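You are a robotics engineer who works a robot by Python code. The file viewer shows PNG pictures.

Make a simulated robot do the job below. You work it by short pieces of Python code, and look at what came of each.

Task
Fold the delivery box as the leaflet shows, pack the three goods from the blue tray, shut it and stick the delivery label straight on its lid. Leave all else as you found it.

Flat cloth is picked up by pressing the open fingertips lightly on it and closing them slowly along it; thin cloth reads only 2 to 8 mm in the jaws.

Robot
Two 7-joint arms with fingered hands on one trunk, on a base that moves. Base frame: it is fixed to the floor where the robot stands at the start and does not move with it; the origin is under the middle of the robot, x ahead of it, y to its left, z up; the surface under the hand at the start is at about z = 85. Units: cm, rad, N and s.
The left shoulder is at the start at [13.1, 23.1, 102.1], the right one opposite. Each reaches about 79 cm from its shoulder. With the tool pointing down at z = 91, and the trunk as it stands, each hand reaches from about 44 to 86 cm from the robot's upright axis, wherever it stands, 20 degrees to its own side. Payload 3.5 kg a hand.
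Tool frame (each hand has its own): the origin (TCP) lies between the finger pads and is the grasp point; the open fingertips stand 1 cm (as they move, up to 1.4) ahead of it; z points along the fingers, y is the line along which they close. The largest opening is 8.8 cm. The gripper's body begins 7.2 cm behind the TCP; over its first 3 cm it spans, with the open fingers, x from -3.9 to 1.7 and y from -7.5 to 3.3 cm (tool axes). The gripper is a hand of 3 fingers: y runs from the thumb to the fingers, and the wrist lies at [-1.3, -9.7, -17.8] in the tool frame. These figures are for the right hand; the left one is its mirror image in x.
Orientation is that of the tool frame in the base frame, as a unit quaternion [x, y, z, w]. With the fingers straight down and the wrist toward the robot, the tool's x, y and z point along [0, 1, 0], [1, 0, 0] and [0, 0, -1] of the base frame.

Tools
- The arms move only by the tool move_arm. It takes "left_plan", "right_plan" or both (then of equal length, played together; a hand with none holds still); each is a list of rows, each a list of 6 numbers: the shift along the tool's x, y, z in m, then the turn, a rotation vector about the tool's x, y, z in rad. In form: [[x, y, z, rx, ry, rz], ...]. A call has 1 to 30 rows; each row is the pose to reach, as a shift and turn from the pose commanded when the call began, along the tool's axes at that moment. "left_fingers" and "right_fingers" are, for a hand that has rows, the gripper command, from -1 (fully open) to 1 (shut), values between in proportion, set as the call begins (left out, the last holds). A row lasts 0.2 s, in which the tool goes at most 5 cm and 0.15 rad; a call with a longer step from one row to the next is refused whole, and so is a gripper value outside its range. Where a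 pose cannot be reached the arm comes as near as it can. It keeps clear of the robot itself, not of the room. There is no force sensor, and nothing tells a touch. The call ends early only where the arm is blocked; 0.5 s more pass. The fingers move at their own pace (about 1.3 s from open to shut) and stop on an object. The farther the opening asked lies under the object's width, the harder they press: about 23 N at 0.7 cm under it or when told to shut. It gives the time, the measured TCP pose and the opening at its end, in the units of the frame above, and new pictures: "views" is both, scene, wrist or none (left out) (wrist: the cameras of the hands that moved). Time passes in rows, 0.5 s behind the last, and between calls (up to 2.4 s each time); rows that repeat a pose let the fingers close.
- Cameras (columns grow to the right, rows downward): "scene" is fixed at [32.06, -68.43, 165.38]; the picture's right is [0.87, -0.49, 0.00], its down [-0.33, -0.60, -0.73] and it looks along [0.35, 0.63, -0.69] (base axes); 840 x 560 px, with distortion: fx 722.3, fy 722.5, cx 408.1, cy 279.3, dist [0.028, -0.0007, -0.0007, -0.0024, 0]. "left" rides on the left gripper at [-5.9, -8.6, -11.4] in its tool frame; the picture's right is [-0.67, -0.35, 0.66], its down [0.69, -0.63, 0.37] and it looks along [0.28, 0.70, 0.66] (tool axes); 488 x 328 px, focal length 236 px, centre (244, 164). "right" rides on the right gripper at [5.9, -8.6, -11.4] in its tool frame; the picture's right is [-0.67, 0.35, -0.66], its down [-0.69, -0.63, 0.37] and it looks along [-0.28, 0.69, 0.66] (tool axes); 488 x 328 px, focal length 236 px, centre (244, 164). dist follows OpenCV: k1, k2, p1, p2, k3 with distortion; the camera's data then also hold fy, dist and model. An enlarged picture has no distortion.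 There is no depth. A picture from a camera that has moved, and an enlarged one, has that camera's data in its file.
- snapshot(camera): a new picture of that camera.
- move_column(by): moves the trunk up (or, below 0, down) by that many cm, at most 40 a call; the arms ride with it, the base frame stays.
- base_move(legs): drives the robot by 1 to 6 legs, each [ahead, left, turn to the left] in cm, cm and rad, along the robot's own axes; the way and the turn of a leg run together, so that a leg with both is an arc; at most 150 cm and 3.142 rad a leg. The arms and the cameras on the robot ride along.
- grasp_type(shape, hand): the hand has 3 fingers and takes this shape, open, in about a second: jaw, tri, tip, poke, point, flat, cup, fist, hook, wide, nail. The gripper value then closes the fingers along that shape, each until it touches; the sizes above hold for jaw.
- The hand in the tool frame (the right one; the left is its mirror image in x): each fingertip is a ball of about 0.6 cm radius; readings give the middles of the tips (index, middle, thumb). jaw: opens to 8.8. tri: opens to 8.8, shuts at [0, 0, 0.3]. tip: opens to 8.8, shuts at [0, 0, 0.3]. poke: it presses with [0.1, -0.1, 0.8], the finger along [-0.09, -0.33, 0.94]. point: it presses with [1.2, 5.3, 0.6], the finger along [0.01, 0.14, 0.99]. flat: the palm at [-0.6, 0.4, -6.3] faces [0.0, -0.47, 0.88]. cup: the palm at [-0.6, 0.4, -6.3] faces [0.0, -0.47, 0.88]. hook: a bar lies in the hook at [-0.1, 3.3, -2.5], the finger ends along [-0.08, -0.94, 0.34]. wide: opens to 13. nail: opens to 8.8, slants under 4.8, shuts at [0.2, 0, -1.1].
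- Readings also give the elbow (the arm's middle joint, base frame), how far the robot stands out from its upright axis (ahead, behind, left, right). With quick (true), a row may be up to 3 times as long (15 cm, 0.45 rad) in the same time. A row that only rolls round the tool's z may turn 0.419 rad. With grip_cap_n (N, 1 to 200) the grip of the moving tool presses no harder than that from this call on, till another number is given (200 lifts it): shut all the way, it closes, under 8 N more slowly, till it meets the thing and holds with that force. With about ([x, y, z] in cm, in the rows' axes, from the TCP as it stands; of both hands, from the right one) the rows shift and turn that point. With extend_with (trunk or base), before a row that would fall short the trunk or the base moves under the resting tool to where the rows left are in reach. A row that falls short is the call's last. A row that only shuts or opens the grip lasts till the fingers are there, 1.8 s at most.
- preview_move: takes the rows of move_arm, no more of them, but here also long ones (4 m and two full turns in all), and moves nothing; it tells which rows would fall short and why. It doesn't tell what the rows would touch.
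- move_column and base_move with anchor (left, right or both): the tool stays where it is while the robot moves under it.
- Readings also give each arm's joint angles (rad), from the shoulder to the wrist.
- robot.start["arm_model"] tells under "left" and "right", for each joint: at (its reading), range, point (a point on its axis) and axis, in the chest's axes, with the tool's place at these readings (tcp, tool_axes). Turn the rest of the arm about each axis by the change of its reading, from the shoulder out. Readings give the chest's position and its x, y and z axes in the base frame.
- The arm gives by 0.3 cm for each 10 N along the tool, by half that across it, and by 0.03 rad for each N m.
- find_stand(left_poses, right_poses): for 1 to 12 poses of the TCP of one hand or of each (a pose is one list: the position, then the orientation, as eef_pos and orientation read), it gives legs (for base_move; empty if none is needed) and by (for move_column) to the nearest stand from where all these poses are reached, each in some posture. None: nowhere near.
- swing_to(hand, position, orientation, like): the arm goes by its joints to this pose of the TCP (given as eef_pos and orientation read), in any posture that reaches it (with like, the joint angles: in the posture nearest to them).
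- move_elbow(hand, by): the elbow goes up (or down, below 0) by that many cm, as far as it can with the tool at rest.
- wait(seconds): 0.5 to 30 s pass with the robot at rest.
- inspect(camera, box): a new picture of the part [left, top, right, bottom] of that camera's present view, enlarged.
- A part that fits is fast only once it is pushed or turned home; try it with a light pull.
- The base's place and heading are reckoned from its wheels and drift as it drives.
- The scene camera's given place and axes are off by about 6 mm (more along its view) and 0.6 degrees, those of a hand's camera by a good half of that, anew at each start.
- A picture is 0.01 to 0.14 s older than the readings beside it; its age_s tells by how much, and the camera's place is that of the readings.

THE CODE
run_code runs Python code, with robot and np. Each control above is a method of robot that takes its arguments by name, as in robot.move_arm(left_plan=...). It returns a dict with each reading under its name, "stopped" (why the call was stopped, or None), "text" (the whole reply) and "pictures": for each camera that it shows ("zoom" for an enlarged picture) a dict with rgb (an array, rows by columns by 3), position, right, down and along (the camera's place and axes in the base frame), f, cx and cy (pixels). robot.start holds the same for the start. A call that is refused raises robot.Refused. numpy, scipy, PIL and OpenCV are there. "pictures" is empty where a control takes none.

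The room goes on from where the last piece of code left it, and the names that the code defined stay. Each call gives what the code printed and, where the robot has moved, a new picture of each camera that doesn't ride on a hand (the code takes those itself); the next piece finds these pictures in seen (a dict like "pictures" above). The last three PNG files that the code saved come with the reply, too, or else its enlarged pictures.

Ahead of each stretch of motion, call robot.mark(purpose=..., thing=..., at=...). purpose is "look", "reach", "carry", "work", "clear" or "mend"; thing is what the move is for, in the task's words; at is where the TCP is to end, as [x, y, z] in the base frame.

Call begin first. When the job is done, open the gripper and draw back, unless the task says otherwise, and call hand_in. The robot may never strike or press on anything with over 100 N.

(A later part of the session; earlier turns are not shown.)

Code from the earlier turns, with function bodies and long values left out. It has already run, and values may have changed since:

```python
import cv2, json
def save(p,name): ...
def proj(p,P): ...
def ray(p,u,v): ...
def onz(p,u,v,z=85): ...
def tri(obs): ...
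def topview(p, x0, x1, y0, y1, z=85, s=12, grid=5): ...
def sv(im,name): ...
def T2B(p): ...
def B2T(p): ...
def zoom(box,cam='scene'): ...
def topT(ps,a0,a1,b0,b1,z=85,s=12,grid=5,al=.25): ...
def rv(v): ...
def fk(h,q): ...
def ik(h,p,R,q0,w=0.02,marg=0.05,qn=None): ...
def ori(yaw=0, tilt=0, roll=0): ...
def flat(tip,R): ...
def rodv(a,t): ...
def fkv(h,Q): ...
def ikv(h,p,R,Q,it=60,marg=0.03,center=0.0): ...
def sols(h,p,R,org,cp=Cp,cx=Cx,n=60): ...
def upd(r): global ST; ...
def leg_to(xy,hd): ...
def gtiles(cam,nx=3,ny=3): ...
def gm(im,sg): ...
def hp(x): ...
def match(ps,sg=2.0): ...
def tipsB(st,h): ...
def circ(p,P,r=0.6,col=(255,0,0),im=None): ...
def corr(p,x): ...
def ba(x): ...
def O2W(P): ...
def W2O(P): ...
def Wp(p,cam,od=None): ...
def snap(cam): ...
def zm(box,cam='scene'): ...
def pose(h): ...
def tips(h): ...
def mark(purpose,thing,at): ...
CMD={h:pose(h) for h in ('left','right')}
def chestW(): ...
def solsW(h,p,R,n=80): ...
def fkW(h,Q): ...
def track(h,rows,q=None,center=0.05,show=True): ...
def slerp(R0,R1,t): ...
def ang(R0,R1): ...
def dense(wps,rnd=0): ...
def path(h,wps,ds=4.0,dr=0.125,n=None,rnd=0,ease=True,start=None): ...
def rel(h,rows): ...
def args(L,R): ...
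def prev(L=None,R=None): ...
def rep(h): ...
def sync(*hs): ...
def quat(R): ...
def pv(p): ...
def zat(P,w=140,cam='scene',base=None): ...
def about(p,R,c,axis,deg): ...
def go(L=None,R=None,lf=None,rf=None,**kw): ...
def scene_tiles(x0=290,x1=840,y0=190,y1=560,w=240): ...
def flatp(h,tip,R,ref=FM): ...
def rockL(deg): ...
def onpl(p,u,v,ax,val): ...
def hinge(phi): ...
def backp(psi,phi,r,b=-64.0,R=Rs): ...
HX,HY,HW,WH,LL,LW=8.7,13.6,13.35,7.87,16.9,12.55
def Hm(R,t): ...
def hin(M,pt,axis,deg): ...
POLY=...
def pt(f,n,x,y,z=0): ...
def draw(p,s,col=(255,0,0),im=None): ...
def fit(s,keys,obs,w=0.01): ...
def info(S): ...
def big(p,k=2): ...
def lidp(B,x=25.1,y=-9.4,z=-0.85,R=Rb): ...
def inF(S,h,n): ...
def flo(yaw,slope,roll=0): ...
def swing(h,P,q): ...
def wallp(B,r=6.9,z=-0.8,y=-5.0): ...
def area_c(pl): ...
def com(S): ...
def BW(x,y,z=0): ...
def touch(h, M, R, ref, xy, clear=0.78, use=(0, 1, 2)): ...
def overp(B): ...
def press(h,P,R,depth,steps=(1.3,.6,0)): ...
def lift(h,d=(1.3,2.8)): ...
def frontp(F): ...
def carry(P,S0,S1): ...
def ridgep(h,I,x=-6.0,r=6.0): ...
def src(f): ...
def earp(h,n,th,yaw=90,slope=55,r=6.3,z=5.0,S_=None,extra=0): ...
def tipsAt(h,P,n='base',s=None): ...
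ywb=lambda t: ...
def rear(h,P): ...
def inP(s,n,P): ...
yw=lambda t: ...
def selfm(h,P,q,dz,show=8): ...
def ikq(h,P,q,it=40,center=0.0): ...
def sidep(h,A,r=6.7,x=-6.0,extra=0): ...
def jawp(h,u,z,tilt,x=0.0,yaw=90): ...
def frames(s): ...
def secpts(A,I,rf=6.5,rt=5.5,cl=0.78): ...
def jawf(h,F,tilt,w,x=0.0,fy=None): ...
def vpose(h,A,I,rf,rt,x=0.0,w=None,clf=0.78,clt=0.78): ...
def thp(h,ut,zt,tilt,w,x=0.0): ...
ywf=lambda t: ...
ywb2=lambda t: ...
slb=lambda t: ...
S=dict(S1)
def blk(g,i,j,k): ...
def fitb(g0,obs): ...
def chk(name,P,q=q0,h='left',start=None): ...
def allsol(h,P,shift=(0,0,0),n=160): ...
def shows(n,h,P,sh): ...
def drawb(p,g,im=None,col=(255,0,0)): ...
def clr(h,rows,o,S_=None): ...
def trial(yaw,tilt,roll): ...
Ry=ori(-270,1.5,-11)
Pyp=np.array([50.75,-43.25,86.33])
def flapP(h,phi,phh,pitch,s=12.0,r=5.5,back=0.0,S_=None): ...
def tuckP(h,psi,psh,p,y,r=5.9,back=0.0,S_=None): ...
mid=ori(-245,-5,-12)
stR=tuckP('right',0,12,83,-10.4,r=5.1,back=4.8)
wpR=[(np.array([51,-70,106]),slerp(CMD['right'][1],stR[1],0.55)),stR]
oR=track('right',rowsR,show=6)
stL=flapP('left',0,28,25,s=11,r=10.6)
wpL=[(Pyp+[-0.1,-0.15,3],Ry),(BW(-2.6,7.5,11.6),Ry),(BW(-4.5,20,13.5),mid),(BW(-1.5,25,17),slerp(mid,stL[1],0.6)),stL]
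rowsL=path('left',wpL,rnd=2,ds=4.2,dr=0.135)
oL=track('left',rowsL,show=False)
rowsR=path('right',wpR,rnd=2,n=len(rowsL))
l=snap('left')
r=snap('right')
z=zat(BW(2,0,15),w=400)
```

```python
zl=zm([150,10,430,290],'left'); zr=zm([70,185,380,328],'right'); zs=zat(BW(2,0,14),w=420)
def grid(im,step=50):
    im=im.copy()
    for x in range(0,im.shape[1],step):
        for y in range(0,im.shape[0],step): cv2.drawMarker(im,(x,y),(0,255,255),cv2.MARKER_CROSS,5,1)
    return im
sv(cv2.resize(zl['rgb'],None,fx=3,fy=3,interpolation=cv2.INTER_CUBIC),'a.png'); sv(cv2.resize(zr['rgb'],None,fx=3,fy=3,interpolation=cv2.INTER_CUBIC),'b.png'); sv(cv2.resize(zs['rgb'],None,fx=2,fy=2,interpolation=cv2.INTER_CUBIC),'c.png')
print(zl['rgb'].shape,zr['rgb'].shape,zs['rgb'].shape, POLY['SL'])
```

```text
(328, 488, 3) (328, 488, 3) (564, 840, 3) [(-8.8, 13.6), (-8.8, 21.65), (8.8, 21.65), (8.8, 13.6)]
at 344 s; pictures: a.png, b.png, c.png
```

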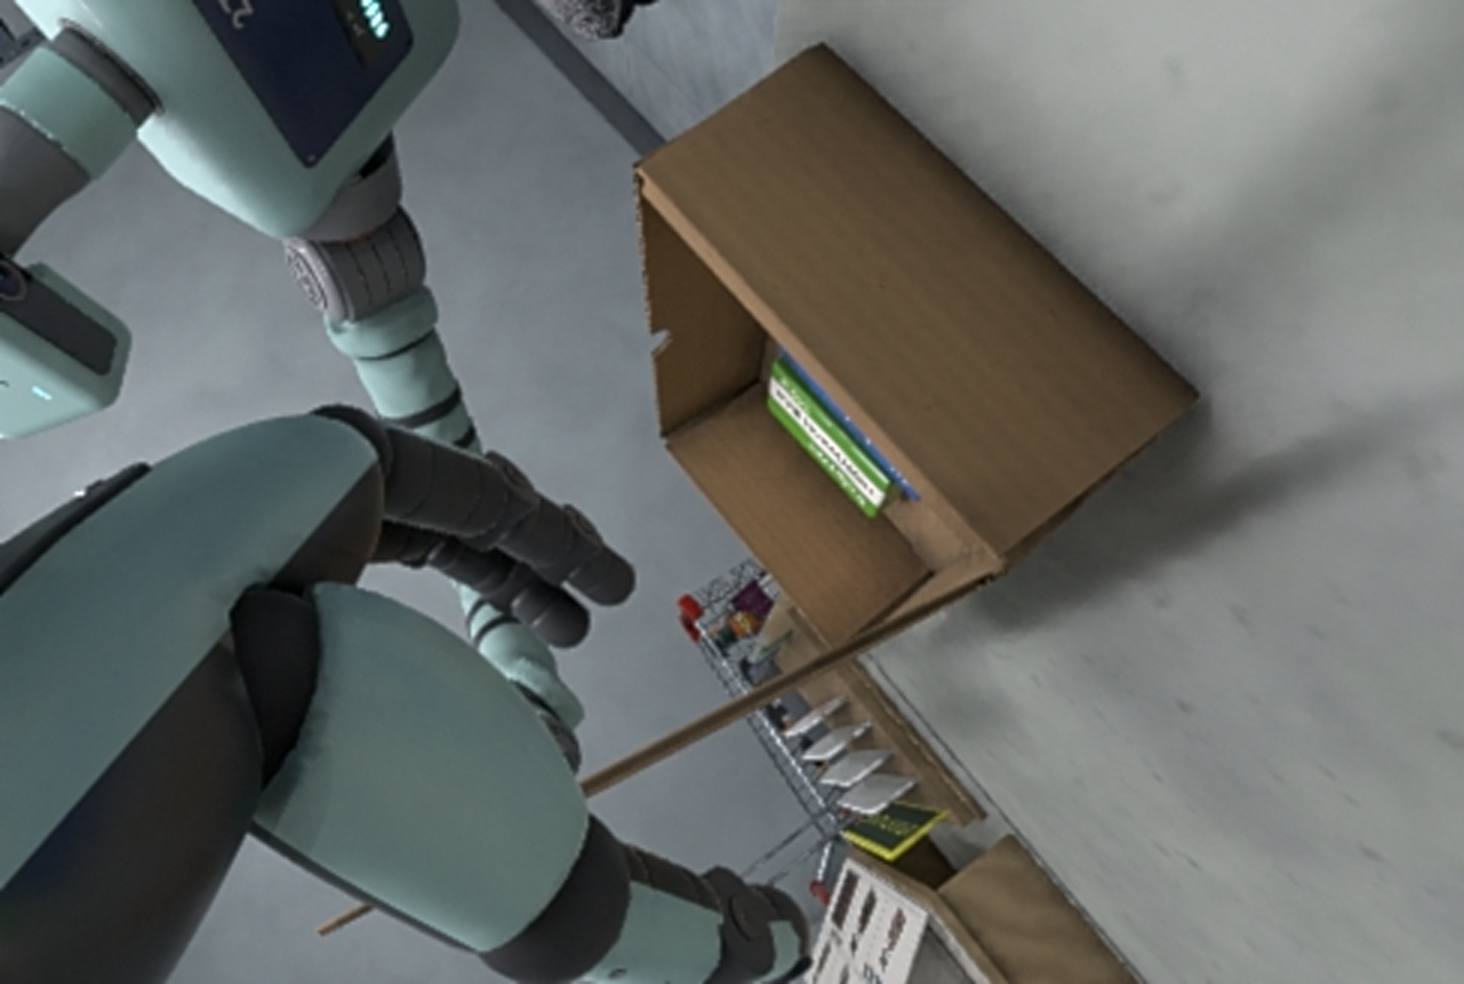

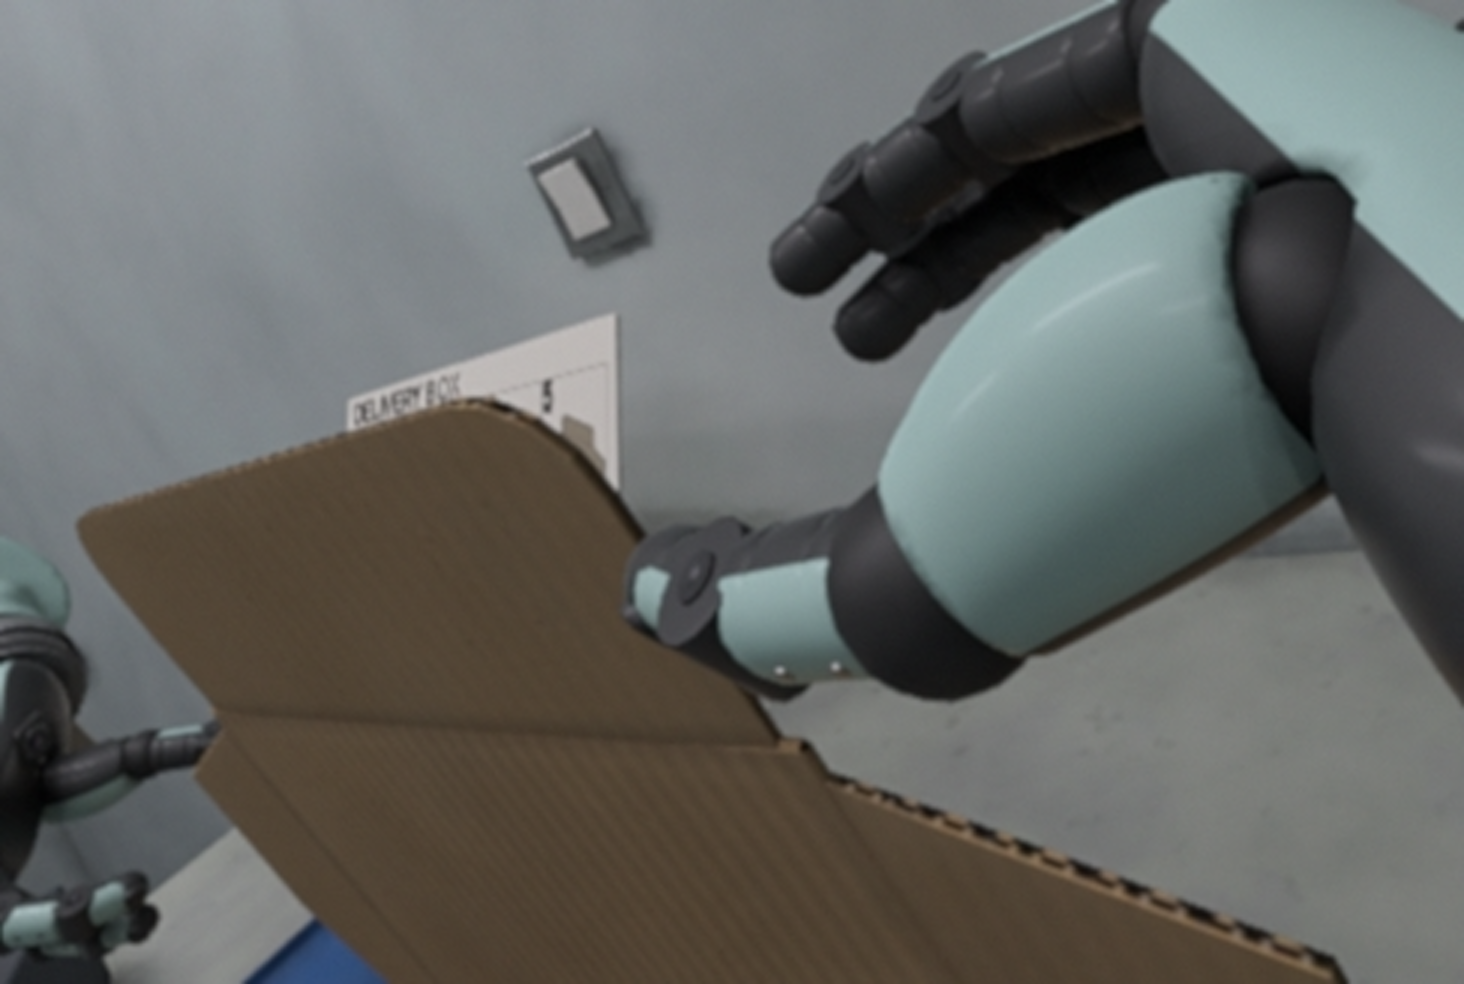

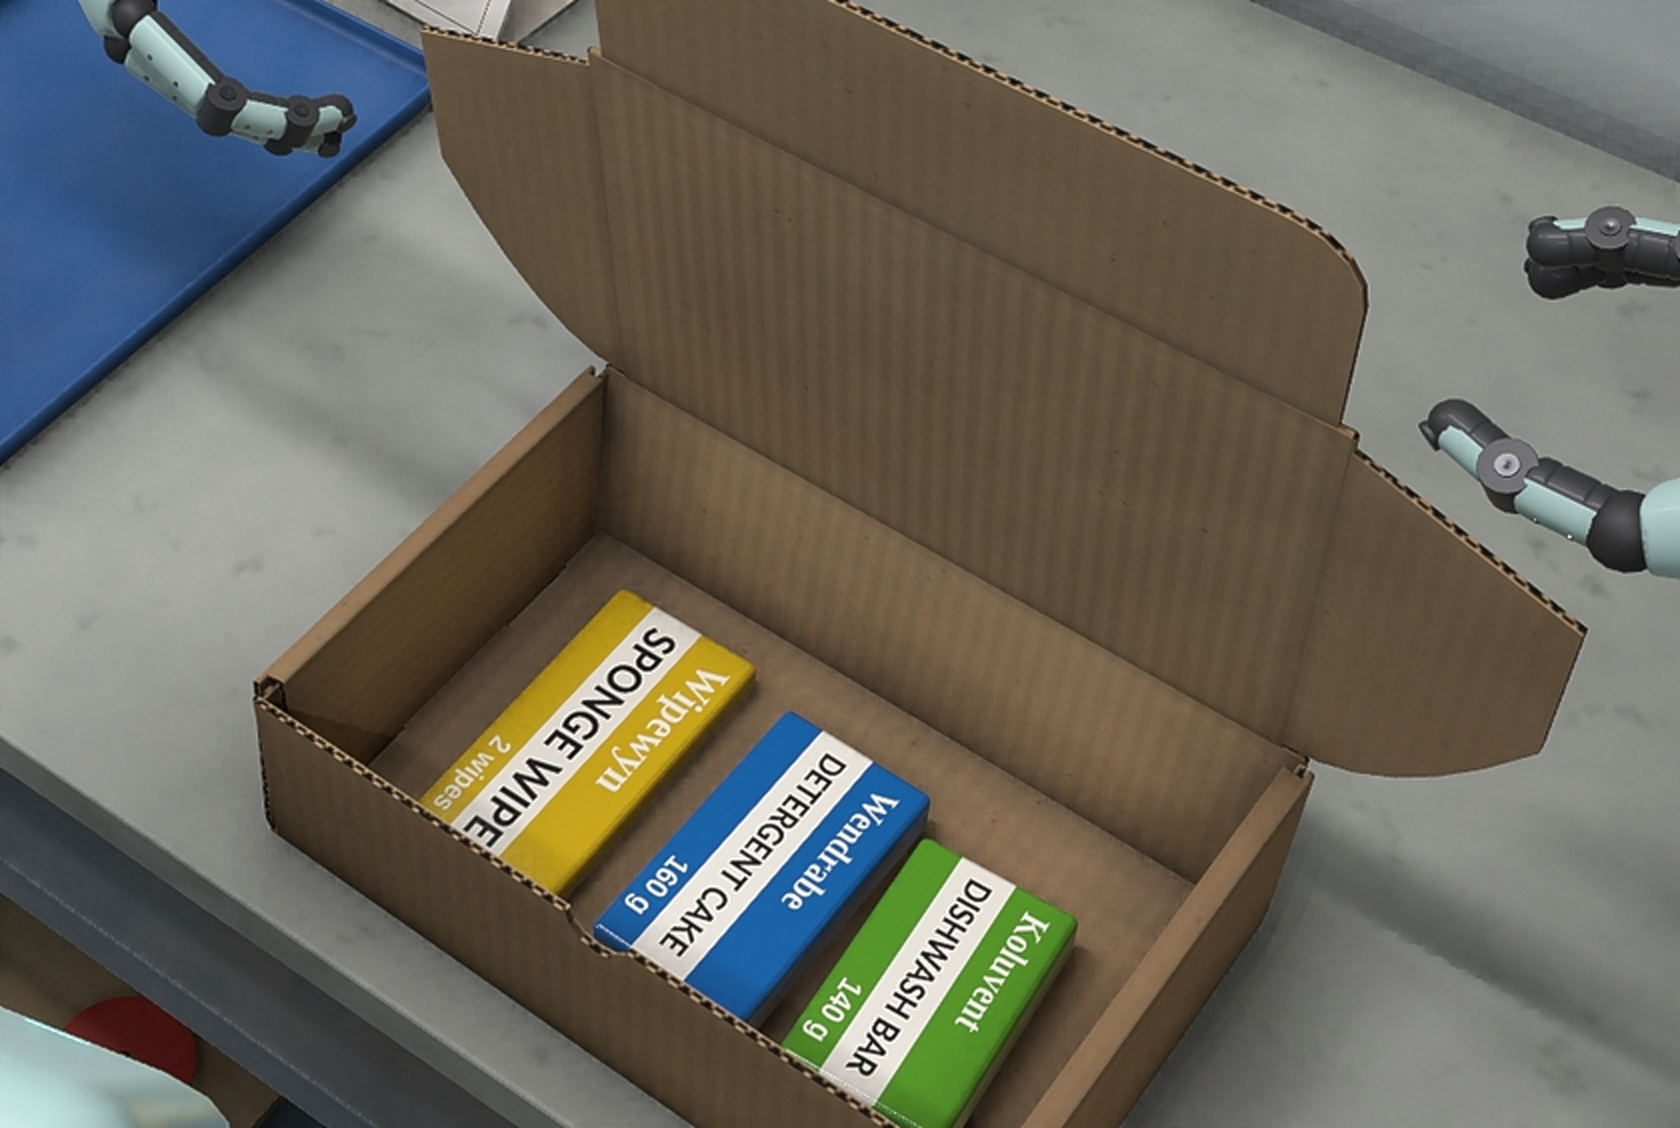

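```python
def o3(p,k,n,x,y,u,v): return (p,n,x,y,(u+.5)/k-.5,(v+.5)/k-.5)
obs=[o3(zs,2,'DL',30.3,19.55,423,32),o3(zs,2,'DL',23.9,19.55,443,157),o3(zs,2,'D',33.47,12.55,590,52),o3(zs,2,'D',33.47,-12.55,1354,437),
     o3(zs,2,'DR',30.3,-19.55,1581,636),o3(zs,2,'DR',23.9,-19.55,1538,754),o3(zs,2,'F',-16.57,13.35,259,698),o3(zs,2,'SL',8.8,21.65,593,368),o3(zs,2,'SR',8.8,-21.65,1310,771),
     o3(zr,3,'D',33.47,-12.55,800,753),o3(zr,3,'DR',30.3,-19.55,1332,976),o3(zr,3,'DL',30.3,19.55,196,770),
     o3(zl,3,'SL',-8.8,21.65,640,168),o3(zl,3,'SL',8.8,21.65,1000,566),o3(zl,3,'SR',-8.8,-21.65,666,444),o3(zl,3,'T',40.87,10.3,319,930)]
S1=fit(S,['a','b','yaw','B','D'],obs)
S2=fit(S,['a','b','yaw','B','D'],obs[:9])
S3=fit(S,['a','b','yaw','B','D'],obs[9:])
for h in ('left','right'):
    print([np.round(proj(zs,t)*2,0) for t in tips(h)])
for s_ in (S1,S2,S3):
    f=frames(s_); print(np.round(pt(f,'T',38.6,-10.4),2),np.round(pt(f,'DL',27.6,18),2),np.round(pt(f,'DR',27.6,-18),2),np.round(pt(f,'D',16.57,0),2))
```

```text
{'a': 50.68, 'b': -50.31, 'yaw': -1.34, 'B': 83.39, 'D': 17.52} res mm [1.4 1.9 0.5 1.1 1.5 1.9 2.6 0.3 1.5 1.5 0.2 3.  1.5 1.2 2.9 2.6]
{'a': 50.82, 'b': -50.35, 'yaw': -1.24, 'B': 87.29, 'D': 12.51} res mm [1.6 0.1 1.  0.8 1.5 1.  1.5 1.1 0.3]
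{'a': 50.61, 'b': -50.21, 'yaw': -1.34, 'B': 79.74, 'D': 22.25} res mm [1.7 0.7 2.8 1.  0.4 2.5 1.3]
[array([328., 143.]), array([336., 116.]), array([371., -36.])]
[array([1552.,  249.]), array([1557.,  283.]), array([1459.,  430.])]
[ 55.87 -60.83 114.62] [ 58.62 -32.49 103.82] [ 57.78 -68.48 103.82] [ 60.28 -50.53  92.99]
[ 55.91 -60.86 114.74] [ 58.4  -32.51 103.9 ] [ 57.62 -68.5  103.9 ] [ 59.89 -50.54  93.03]
[ 55.89 -60.74 114.46] [ 58.84 -32.4  103.7 ] [ 58.   -68.39 103.7 ] [ 60.71 -50.45  92.91]
at 344 s; pictures: none, as the robot has not moved
```

```python
S1['B']=85.0; S=fit(S1,['a','b','yaw','D'],obs)
TP=lambda a,ah,back=0.0:tuckP('right',a,ah,83,-10.2,r=5.6,back=back)
psh=lambda a:np.interp(a,[0,30,107],[12,44,94])
P0=TP(0,12)
rows=path('right',[P0],ds=1.8)
arcT=[TP(a,psh(a)) for a in (3,8,14,21,28,36,44,53,62,71,80,89,97,103,107)]
print(robot.preview_move(**args(None,rows+arcT))['text'])
o=track('right',rows+arcT,show=3); print(clr('right',rows+arcT,o))
mark('reach','lid tuck',P0[0])
go(R=rows)
go(R=[P0],rf=1,grip_cap_n=14)
z=zat(P0[0],w=200); sv(draw(z,S),'a.png')
r=snap('right'); sv(cv2.resize(draw(r,S),None,fx=2,fy=2,interpolation=cv2.INTER_CUBIC),'b.png')
print([np.round(inP(S,'T',t),2) for t in tips('right')])
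```

```text
{'a': 50.7, 'b': -50.33, 'yaw': -1.36, 'D': 15.26} res mm [1.5 1.2 0.7 0.9 1.5 1.4 2.4 0.4 1.3 1.4 0.3 3.2 1.7 1.4 3.  3.6]
every row is in reach
right fingertips at the last pose, as now bent (base frame): [[70.5, -35.5, 109.4], [71.9, -35.1, 109.8], [72.2, -35.0, 104.4]]
0 [ 1.84  1.45 -1.24  1.67  0.23  0.29  2.67] err 0.00 elbow [ 23. -99. 109.] wrist [ 47. -83. 113.]
3 [ 1.87  1.39 -1.25  1.73  0.52  0.13  2.44] err 0.00 elbow [ 24. -97. 109.] wrist [ 46. -79. 112.]
6 [ 1.66  1.34 -1.    1.76  0.64  0.1   2.12] err 0.00 elbow [ 25. -98. 105.] wrist [ 46. -79. 111.]
9 [ 1.36  1.19 -0.66  1.77  0.49  0.24  1.72] err 0.00 elbow [ 26. -97.  98.] wrist [ 46. -79. 107.]
12 [ 1.23  1.08 -0.55  1.74  0.32  0.46  1.43] err 0.00 elbow [ 26. -96.  94.] wrist [ 47. -79. 104.]
15 [ 1.19  0.99 -0.52  1.64  0.1   0.76  1.15] err 0.00 elbow [ 27. -94.  92.] wrist [ 49. -79. 100.]
18 [ 1.21  0.9  -0.53  1.47 -0.11  1.07  0.91] err 0.00 elbow [ 28. -92.  90.] wrist [ 52. -79.  98.]
19 [ 1.21  0.88 -0.53  1.44 -0.15  1.13  0.87] err 0.00 elbow [ 28. -92.  90.] wrist [ 53. -79.  98.]
[(5.9, 'T', 'thumb'), (4.7, 'T', 'thumb'), (3.7, 'T', 'thumb'), (2.8, 'T', 'thumb'), (2.6, 'T', 'thumb'), (2.8, 'T', 'thumb'), (2.7, 'T', 'fing'), (2.3, 'T', 'fing'), (2.0, 'T', 'fing'), (1.9, 'T', 'fing'), (1.9, 'T', 'fing'), (2.1, 'T', 'fing'), (2.5, 'T', 'fing'), (3.0, 'T', 'fing'), (3.5, 'T', 'fing'), (4.1, 'T', 'fing'), (4.1, 'DR', 'flange'), (3.7, 'DR', 'flange'), (3.2, 'DR', 'flange'), (2.9, 'DR', 'flange')]
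right tcp [ 55.84 -60.7  115.16] off [-0.06  0.24 -0.04] rot [-0.1  0.1 -0. ] w 3.93 q [ 1.85  1.38 -1.19  1.76  0.26  0.08  2.72] elbow [ 25. -97. 108.]
   tips [[58.06, -60.36, 116.55], [58.68, -60.63, 115.09], [53.4, -60.47, 114.17]] tool [[0.5, 2.57, 0.34], [-1.11, 2.6, 0.28], [0.03, -2.64, 0.17]]
right tcp [ 55.98 -60.73 115.16] off [ 0.08  0.22 -0.04] rot [-0.1  0.1 -0. ] w 0.0 q [ 1.86  1.39 -1.19  1.76  0.26  0.08  2.72] elbow [ 24. -98. 108.]
   tips [[56.19, -60.35, 115.89], [56.57, -60.64, 114.31], [55.37, -60.51, 115.04]] tool [[0.64, 0.46, 0.31], [-0.99, 0.22, 0.23], [0.15, -0.62, 0.19]]
[array([39.7, -9.9, -0.5]), array([ 38.1, -10.2,  -0.6]), array([ 39. , -10.1,   0.5])]
at 349 s; pictures: scene, a.png, b.png
```

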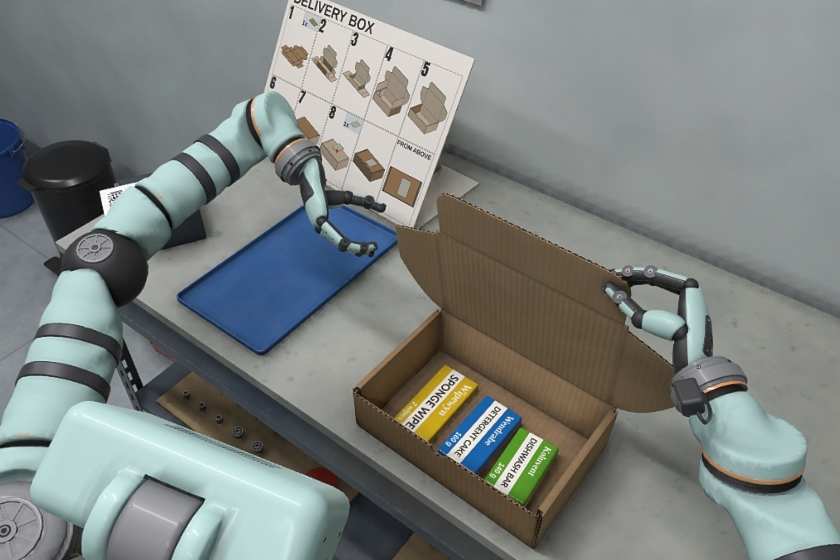

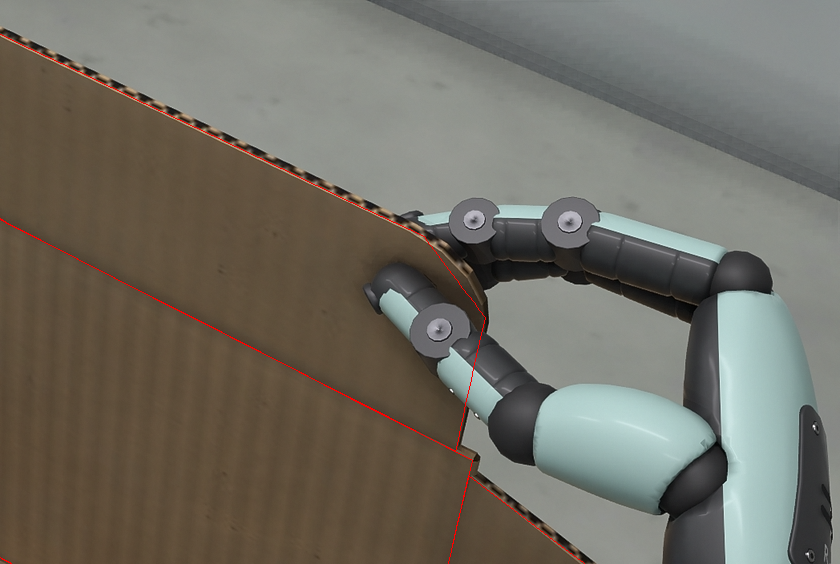

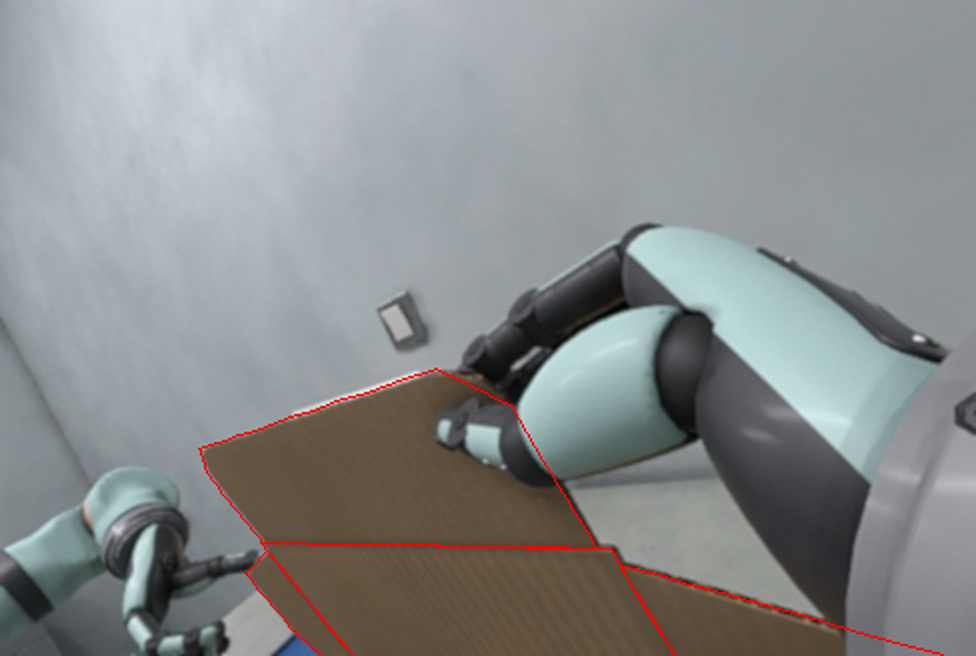

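```python
mark('work','lid tuck',arcT[-1][0])
go(R=arcT[:7])
St=dict(S); St['T']=44
z=zat(BW(2,-3,17),w=420); sv(draw(z,St),'a.png')
l=snap('left'); sv(cv2.resize(draw(l,St),None,fx=2,fy=2,interpolation=cv2.INTER_CUBIC),'b.png')
```

```text
right tcp [ 51.71 -60.83 113.28] off [-0.59  0.03  0.28] rot [ 0.1 -0.2 -0.2] w 0.0 q [ 1.18  1.02 -0.39  1.79 -0.13  0.31  2.  ] elbow [ 26. -95.  92.]
   tips [[51.91, -60.38, 114.25], [52.44, -60.74, 112.82], [51.05, -60.56, 113.41]] tool [[0.32, 0.95, 0.42], [-0.83, -0.09, 0.21], [0.69, -0.18, 0.17]]
at 351 s; pictures: scene, a.png, b.png
```

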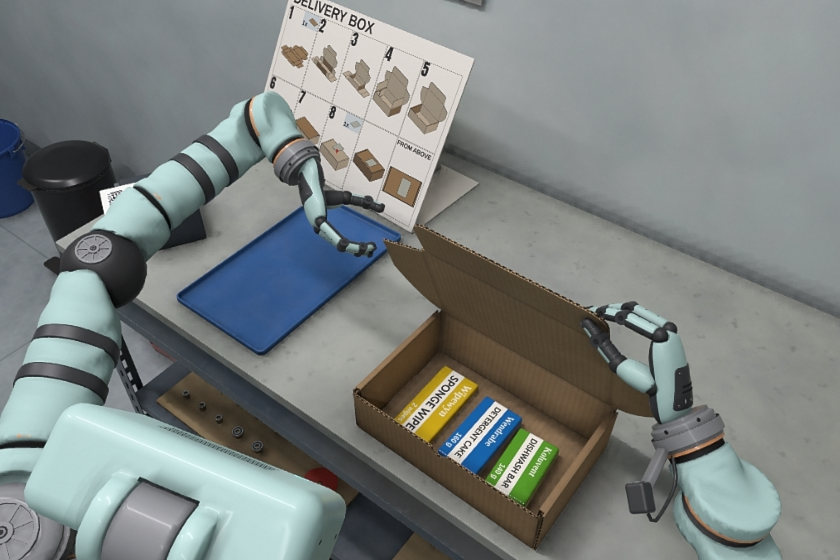

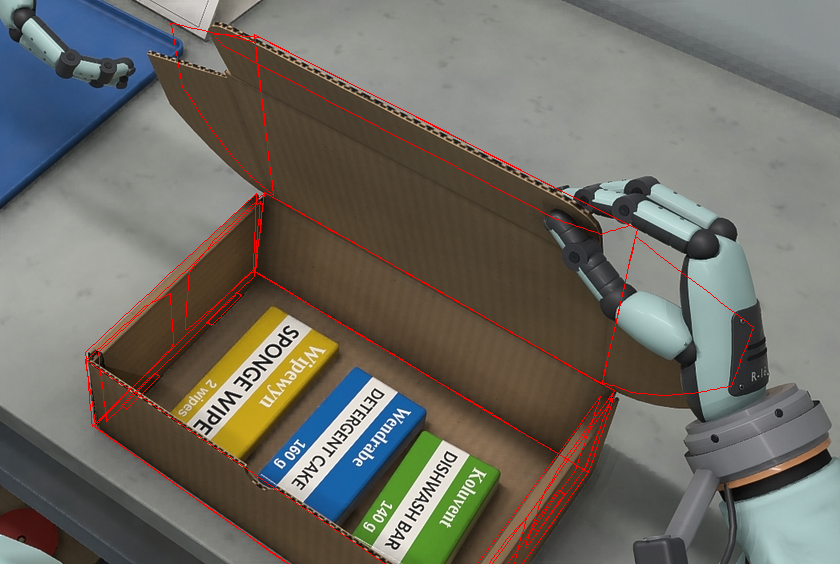

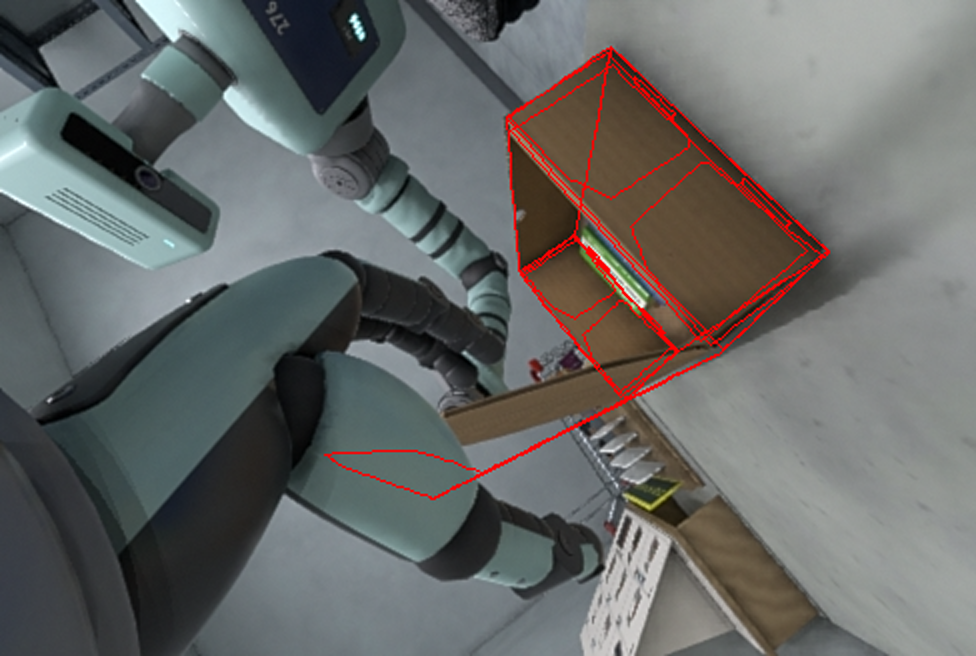

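```python
z1=zat(BW(2,14,23),w=130); z2=zat(BW(1,-12,24),w=130)
sv(z1['rgb'],'a.png'); sv(z2['rgb'],'b.png')
r=snap('right'); sv(cv2.resize(r['rgb'],None,fx=2,fy=2,interpolation=cv2.INTER_CUBIC),'c.png')
```

```text
at 351 s; pictures: a.png, b.png, c.png
```

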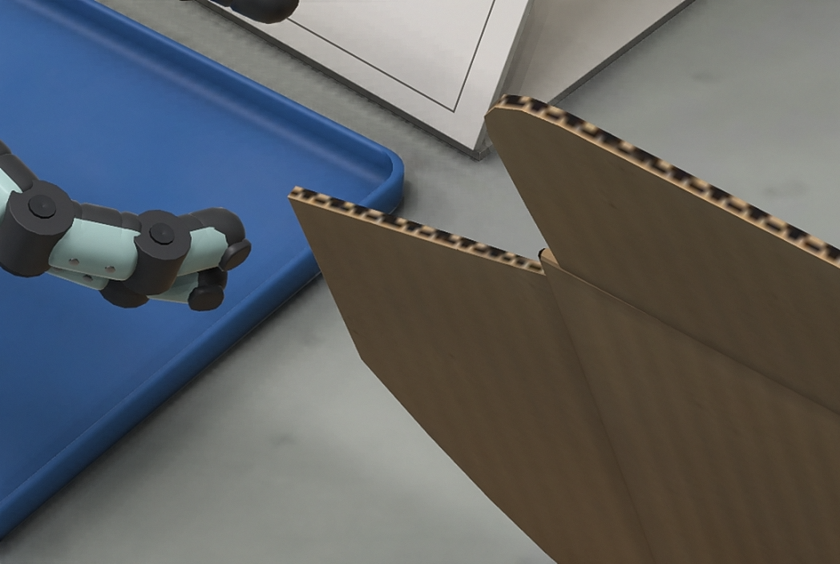

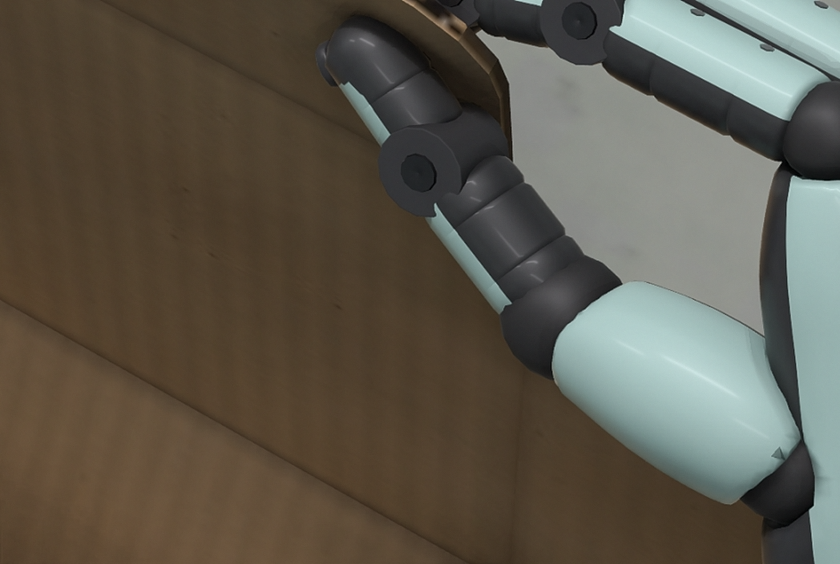

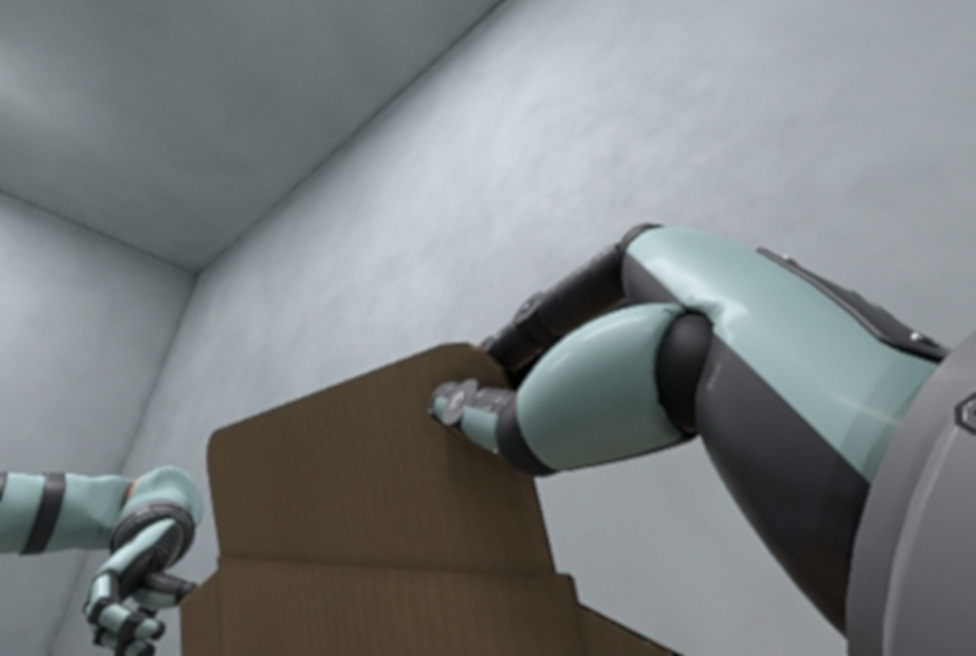

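```python
ob2=[(z1,'DL',30.3,19.55,289,198),(z1,'DL',23.9,19.55,361,358),(z1,'D',33.47,12.55,541,256),(z1,'T',40.35,11.55,485,116),
     o3(r,2,'D',33.47,-12.55,571,576),o3(r,2,'T',40.35,11.55,213,434),o3(r,2,'D',33.47,12.55,218,556)]
St=fit(dict(S,D=28,T=3),['D','T'],ob2)
St2=fit(dict(S,D=28,T=3),['B','D','T'],ob2)
print([np.round(inP(St,'T',t),2) for t in tips('right')])
sv(draw(z1,St),'a.png')
```

```text
{'D': 25.57, 'T': 2.31} res mm [2.5 2.  1.6 7.  2.7 3.8 1.2]
{'B': 84.69, 'D': 26.0, 'T': 2.23} res mm [2.5 2.1 1.5 6.8 2.6 4.  1.2]
[array([ 39.2, -10. ,  -0.3]), array([ 37.7, -10.4,  -0.2]), array([ 38.8, -10.2,   0.9])]
at 351 s; pictures: a.png
```

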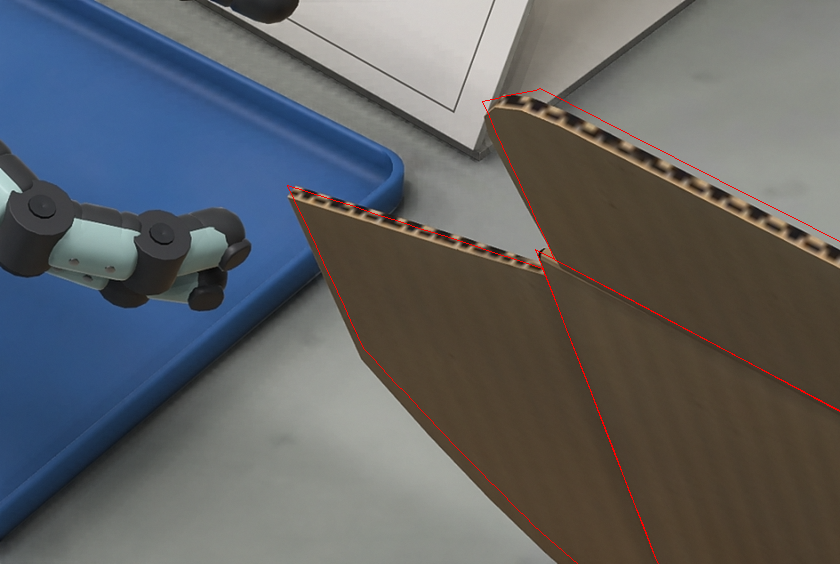

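```python
def jawm(h,o):
    m=np.array([1 if h=='right' else -1,1,1]); y=o/2+0.6
    I=np.array([[0.5,y,0.33],[0.6,y+0.6,-1.3],[0.75,y+0.65,-3.4],[0.95,1.0,-5.8]])*m
    M=np.array([[-0.9,y,0.3],[-0.9,y+0.65,-1.3],[-0.9,y+0.75,-3.4],[-0.9,1.6,-5.6]])*m
    T=np.array([[0,-y,0.25],[0,-y-0.35,-1.4],[0.2,-y*0.7-1.5,-3.8],[0.5,-2.5,-7.5]])*m
    sph=[]
    for nm,C,rr in (('I',I,(.6,.75,.85,.9)),('M',M,(.6,.75,.85,.9)),('T',T,(.6,.8,.9,1.5))):
        for i in range(4): sph.append((nm+str(i),C[i],rr[i]))
        for i in range(1,3): sph.append((nm+str(i)+'h',(C[i]+C[i+1])/2,(rr[i]+rr[i+1])/2))
    sph+=[('palm',np.array([-0.2,-0.6,-8.2])*m,2.1),('flange',np.array([-0.3,-5.2,-11.3])*m,3.6),('cam',np.array([5.9,-8.6,-11.4])*m,2.0),('wrist',np.array([-1.3,-9.7,-17.8])*m,4.6)]
    return I[0],M[0],T[0],sph
def gaps(h,P,o,s_,panels=('D','T','DL','DR','F','B','SL','SR','IL','IR'),k=3):
    f=frames(s_); out=[]
    for n in panels:
        pl=np.array(POLY[n],np.float32); Mi=np.linalg.inv(f[n])
        for nm,c,r in jawm(h,o)[3]:
            x=Mi@np.r_[P[0]+P[1]@c,1]; d2=-cv2.pointPolygonTest(pl,(float(x[0]),float(x[1])),True)
            out.append((round(float(np.hypot(max(d2,0),abs(x[2]+0.09))-0.09-r),1),n,nm))
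    return sorted(out)[:k]
def strad(h,o,Tc,ty,zh,s_):
    # thumb centre Tc, tool y along ty, tool z nearest zh; all in the lid's flat coordinates
    M=frames(s_)['D']; y=np.array(ty,float); y/=np.linalg.norm(y); z=np.array(zh,float); z-=y*(z@y); z/=np.linalg.norm(z)
    R=M[:3,:3]@np.c_[np.cross(y,z),y,z]
    return M[:3,:3]@np.array(Tc,float)+M[:3,3]-R@jawm(h,o)[2],R
def solve_n(h,o,mk,nf,s_,lo=-40,hi=100):
    # twist angle at which the nearest fingertip stands nf in front of the lid's inner face
    Mi=np.linalg.inv(frames(s_)['D']); I,M_,T,_=jawm(h,o)
    def f(a):
        P=mk(a); return min((Mi@np.r_[P[0]+P[1]@c,1])[2] for c in (I,M_))-nf
    from scipy.optimize import brentq
    return brentq(f,lo,hi)
d=np.radians; OJ=6.8; XT=HX+WH+LL
def tuckS(psi,nf,s_,y=10.2,r=6.0,tn=0.78,h='left'):
    Tc=[XT+r*np.cos(d(psi))+tn*np.sin(d(psi)),y,r*np.sin(d(psi))-tn*np.cos(d(psi))]
    mk=lambda a:strad(h,OJ,Tc,[-np.cos(d(a)),0,-np.sin(d(a))],[0,-1,-0.08],s_)
    a=solve_n(h,OJ,mk,nf,s_,-60,85); return mk(a),a
def flapS(h,phi,nf,s_,st=9.2,r=5.9,tn=0.78,tl=27,out=0.0):
    g=1 if h=='left' else -1
    Tc=[HX+WH+st,g*(LW+out+r*np.cos(d(phi))+tn*np.sin(d(phi))),r*np.sin(d(phi))-tn*np.cos(d(phi))]
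    mk=lambda a:strad(h,OJ,Tc,[np.sin(d(tl)),-g*np.cos(d(tl))*np.cos(d(a)),-np.cos(d(tl))*np.sin(d(a))],[-1,0,0],s_)
    a=solve_n(h,OJ,mk,nf,s_,-60,85); return mk(a),a
Sw=dict(S,D=26)
q=None
apL=tuckS(0,2.2,dict(S,D=22),y=14.5,tn=2.0)[0]
rl=path('left',[apL]); o=track('left',rl,show=20); q=o[-1][0]
for ps in (0,15,30,45,60,75,90,108):
    P,a=tuckS(ps,np.interp(ps,[0,45,108],[0.62,0.75,1.2]),Sw); q,e,pts=ikq('left',P,q,center=0.03)
    print(ps,'a %.0f'%a,np.round(q,2),'%.2f'%e,np.round(pts[3]),gaps('left',P,OJ,dict(Sw,T=ps),k=4))
Sf=dict(S,D=11,T=58)
for h in ('left','right'):
  q=[1.9,1.1,-1.3,1.2,-1.2,1.5,1.6]
  for ph in (0,15,30,45,60,75,90,102):
    P,a=flapS(h,ph,np.interp(ph,[0,45,102],[0.62,0.75,1.1]),Sf); q,e,pts=ikq(h,P,q,center=0.03)
    print(h,ph,'a %.0f'%a,np.round(q,2),'%.2f'%e,np.round(pts[3]),np.round(pts[5]),gaps(h,P,OJ,dict(Sf,DL=ph,DR=ph),k=4))
  for D_ in (20,30,40,48):
    s_=dict(Sf,D=D_); P,a=flapS(h,102,1.1,s_); q,e,pts=ikq(h,P,q,center=0.03)
    print(h,'D',D_,np.round(q,2),'%.2f'%e,np.round(pts[3]),np.round(pts[5]),gaps(h,P,OJ,dict(s_,DL=102,DR=102),panels=('SL','SR','IL','IR','F'),k=2))
```

```text
0 [ 1.98  1.11 -1.48  0.69 -0.93  2.19 -0.65] err 0.00 elbow [ 30. -12. 108.] wrist [ 58. -10. 113.]
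11 [ 2.09  1.11 -1.3   0.93 -1.18  2.08 -1.54] err 0.00 elbow [ 29. -13. 112.] wrist [ 56. -18. 122.]
0 a -14 [ 1.96  1.26 -1.13  1.4  -1.12  1.45 -1.37] 0.00 [ 27.  -9. 110.] [(-0.1, 'T', 'T1'), (0.0, 'D', 'I0'), (0.0, 'D', 'I1'), (0.0, 'D', 'I1h')]
15 a -3 [ 1.89  1.33 -1.07  1.55 -1.13  1.25 -1.37] 0.00 [ 25.  -7. 109.] [(-0.1, 'DL', 'I1h'), (-0.1, 'DL', 'I2'), (-0.1, 'T', 'T1'), (-0.0, 'D', 'I1')]
30 a 8 [ 1.81  1.39 -1.02  1.68 -1.15  1.06 -1.39] 0.00 [ 24.  -5. 108.] [(-0.2, 'DL', 'I2'), (-0.1, 'D', 'I1'), (-0.1, 'D', 'I1h'), (-0.1, 'DL', 'I1h')]
45 a 18 [ 1.73  1.43 -0.98  1.78 -1.16  0.88 -1.43] 0.00 [ 23.  -4. 107.] [(-0.3, 'DL', 'I2'), (-0.2, 'D', 'I1'), (-0.2, 'D', 'I1h'), (-0.2, 'DL', 'I1h')]
60 a 26 [ 1.65  1.45 -0.95  1.85 -1.17  0.73 -1.48] 0.00 [ 22.  -3. 106.] [(-0.3, 'DL', 'I2'), (-0.2, 'DL', 'I1h'), (-0.1, 'D', 'I1'), (-0.1, 'D', 'I1h')]
75 a 32 [ 1.58  1.46 -0.93  1.89 -1.18  0.61 -1.53] 0.00 [ 22.  -3. 105.] [(-0.2, 'DL', 'I1h'), (-0.2, 'DL', 'I2'), (-0.1, 'D', 'I1'), (-0.1, 'D', 'I1h')]
90 a 34 [ 1.52  1.45 -0.92  1.9  -1.18  0.55 -1.56] 0.00 [ 22.  -3. 104.] [(-0.1, 'DL', 'I1h'), (-0.1, 'DL', 'I2'), (-0.0, 'D', 'I1'), (-0.0, 'D', 'I1h')]
108 a 33 [ 1.49  1.42 -0.92  1.88 -1.18  0.55 -1.58] 0.00 [ 22.  -3. 103.] [(-0.0, 'DL', 'I2'), (-0.0, 'T', 'T0'), (0.1, 'D', 'I1'), (0.1, 'D', 'I1h')]
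left 0 a -18 [ 2.07  0.84 -1.27  0.49 -1.15  2.16  0.86] 4.45 [ 33. -20. 110.] [ 61. -20. 118.] [(-0.5, 'D', 'M2'), (-0.5, 'DL', 'M2'), (-0.4, 'D', 'M1h'), (-0.2, 'D', 'M1')]
left 15 a -6 [ 1.99  0.9  -1.24  0.62 -1.1   1.97  1.07] 0.00 [ 33. -17. 108.] [ 60. -19. 116.] [(-0.3, 'D', 'M2'), (-0.2, 'D', 'M1h'), (-0.2, 'DL', 'M2'), (-0.1, 'D', 'M1')]
left 30 a 5 [ 1.88  1.11 -1.12  1.06 -0.98  1.5   1.51] 0.00 [ 30. -11. 107.] [ 56. -19. 115.] [(-0.0, 'D', 'M1'), (-0.0, 'D', 'M1h'), (-0.0, 'D', 'M2'), (-0.0, 'DL', 'T0')]
left 45 a 16 [ 1.83  1.24 -1.1   1.33 -0.95  1.16  1.84] 0.00 [ 27.  -8. 107.] [ 52. -20. 115.] [(0.0, 'D', 'M1'), (0.0, 'DL', 'T0'), (0.1, 'D', 'M1h'), (0.1, 'T', 'M2')]
left 60 a 25 [ 1.85  1.32 -1.15  1.53 -0.99  0.89  2.15] 0.00 [ 26.  -7. 108.] [ 49. -22. 115.] [(0.0, 'DL', 'T0'), (0.2, 'D', 'M0'), (0.2, 'D', 'M1'), (0.2, 'T', 'M2')]
left 75 a 32 [ 1.93  1.37 -1.27  1.66 -1.07  0.69  2.43] 0.00 [ 24.  -6. 109.] [ 47. -23. 114.] [(0.0, 'DL', 'T0'), (0.3, 'D', 'M0'), (0.3, 'D', 'M1'), (0.3, 'T', 'M2')]
left 90 a 35 [ 2.04  1.37 -1.39  1.72 -1.14  0.57  2.62] 0.00 [ 24.  -7. 111.] [ 46. -25. 114.] [(-0.0, 'DL', 'T0'), (0.4, 'D', 'M0'), (0.4, 'D', 'M1'), (0.4, 'T', 'M2')]
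left 102 a 35 [ 2.09  1.35 -1.46  1.73 -1.11  0.54  2.64] 0.00 [ 25.  -7. 112.] [ 46. -27. 114.] [(-0.0, 'DL', 'T0'), (0.2, 'T', 'palm'), (0.4, 'D', 'M1'), (0.4, 'T', 'M2')]
left D 20 [ 2.18  1.43 -1.64  1.9  -1.18  0.26  2.76] 0.00 [ 22.  -6. 113.] [ 43. -26. 112.] [(6.5, 'IL', 'T0'), (6.6, 'SL', 'T0')]
left D 30 [ 2.41  1.46 -2.01  2.06 -0.77 -0.12  2.43] 0.00 [ 21.  -6. 115.] [ 40. -26. 108.] [(5.0, 'IL', 'T0'), (5.2, 'SL', 'T0')]
left D 40 [ 2.21  1.51 -1.87  2.18 -0.66 -0.33  2.17] 0.00 [ 20.  -5. 112.] [ 37. -26. 104.] [(3.3, 'IL', 'T0'), (3.5, 'SL', 'T0')]
left D 48 [ 1.97  1.53 -1.69  2.24 -0.71 -0.47  2.09] 0.00 [ 21.  -3. 109.] [ 36. -26. 101.] [(1.9, 'IL', 'T0'), (2.1, 'IL', 'T1')]
right 0 a -18 [ 2.1   0.61 -1.48  0.06 -1.3   2.54  0.51] 0.67 [ 35. -76. 109.] [ 62. -81. 116.] [(-0.5, 'D', 'M2'), (-0.5, 'DR', 'M2'), (-0.4, 'D', 'M1h'), (-0.2, 'D', 'M1')]
right 15 a -6 [ 2.14  0.44 -1.51  0.06 -1.38  2.69  0.46] 12.05 [ 35. -71. 109.] [ 63. -71. 116.] [(-0.3, 'D', 'M2'), (-0.2, 'D', 'M1h'), (-0.2, 'DR', 'M2'), (-0.1, 'D', 'M1')]
right 30 a 5 [ 2.1   0.62 -1.34  0.06 -1.25  2.25  0.94] 5.21 [ 35. -77. 109.] [ 62. -82. 117.] [(-0.0, 'D', 'M1'), (-0.0, 'D', 'M1h'), (-0.0, 'D', 'M2'), (0.0, 'DR', 'T0')]
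right 45 a 16 [ 2.12  0.61 -1.27  0.06 -1.28  2.13  1.12] 7.92 [ 35. -76. 110.] [ 62. -81. 118.] [(0.0, 'D', 'M1'), (-0.0, 'DR', 'T0'), (0.1, 'D', 'M0'), (0.1, 'D', 'M1h')]
right 60 a 25 [ 2.14  0.6  -1.2   0.06 -1.35  2.03  1.29] 10.15 [ 34. -76. 111.] [ 62. -80. 119.] [(0.0, 'DR', 'T0'), (0.2, 'D', 'M0'), (0.2, 'D', 'M1'), (0.2, 'T', 'M2')]
right 75 a 32 [ 2.16  0.57 -1.11  0.06 -1.46  1.96  1.44] 11.76 [ 34. -75. 111.] [ 61. -78. 120.] [(0.0, 'DR', 'T0'), (0.3, 'D', 'M0'), (0.3, 'D', 'M1'), (0.3, 'T', 'M2')]
right 90 a 35 [ 2.18  0.53 -0.99  0.06 -1.6   1.9   1.53] 12.54 [ 34. -73. 112.] [ 61. -76. 120.] [(-0.0, 'DR', 'T0'), (0.4, 'D', 'M0'), (0.4, 'D', 'M1'), (0.4, 'T', 'M2')]
right 102 a 35 [ 2.18  0.5  -0.85  0.06 -1.74  1.89  1.56] 12.49 [ 34. -73. 112.] [ 61. -74. 120.] [(0.0, 'DR', 'T0'), (0.2, 'T', 'palm'), (0.4, 'D', 'M1'), (0.4, 'T', 'M2')]
right D 20 [ 2.15  0.51 -0.62  0.06 -1.89  1.9   1.4 ] 15.23 [ 34. -73. 112.] [ 62. -75. 119.] [(6.5, 'IR', 'T0'), (6.6, 'SR', 'T0')]
right D 30 [ 2.09  0.51 -0.38  0.06 -2.02  1.93  1.17] 18.05 [ 34. -75. 110.] [ 63. -77. 116.] [(5.0, 'IR', 'T0'), (5.2, 'SR', 'T0')]
right D 40 [ 1.98  0.52 -0.17  0.06 -2.03  1.97  0.85] 20.38 [ 35. -76. 108.] [ 64. -79. 110.] [(3.3, 'IR', 'T0'), (3.5, 'SR', 'T0')]
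right D 48 [ 1.85  0.51 -0.05  0.06 -1.94  2.04  0.49] 21.65 [ 36. -77. 104.] [ 64. -81. 103.] [(1.9, 'IR', 'T0'), (2.1, 'IR', 'T1')]
at 351 s; pictures: none, as the robot has not moved
```

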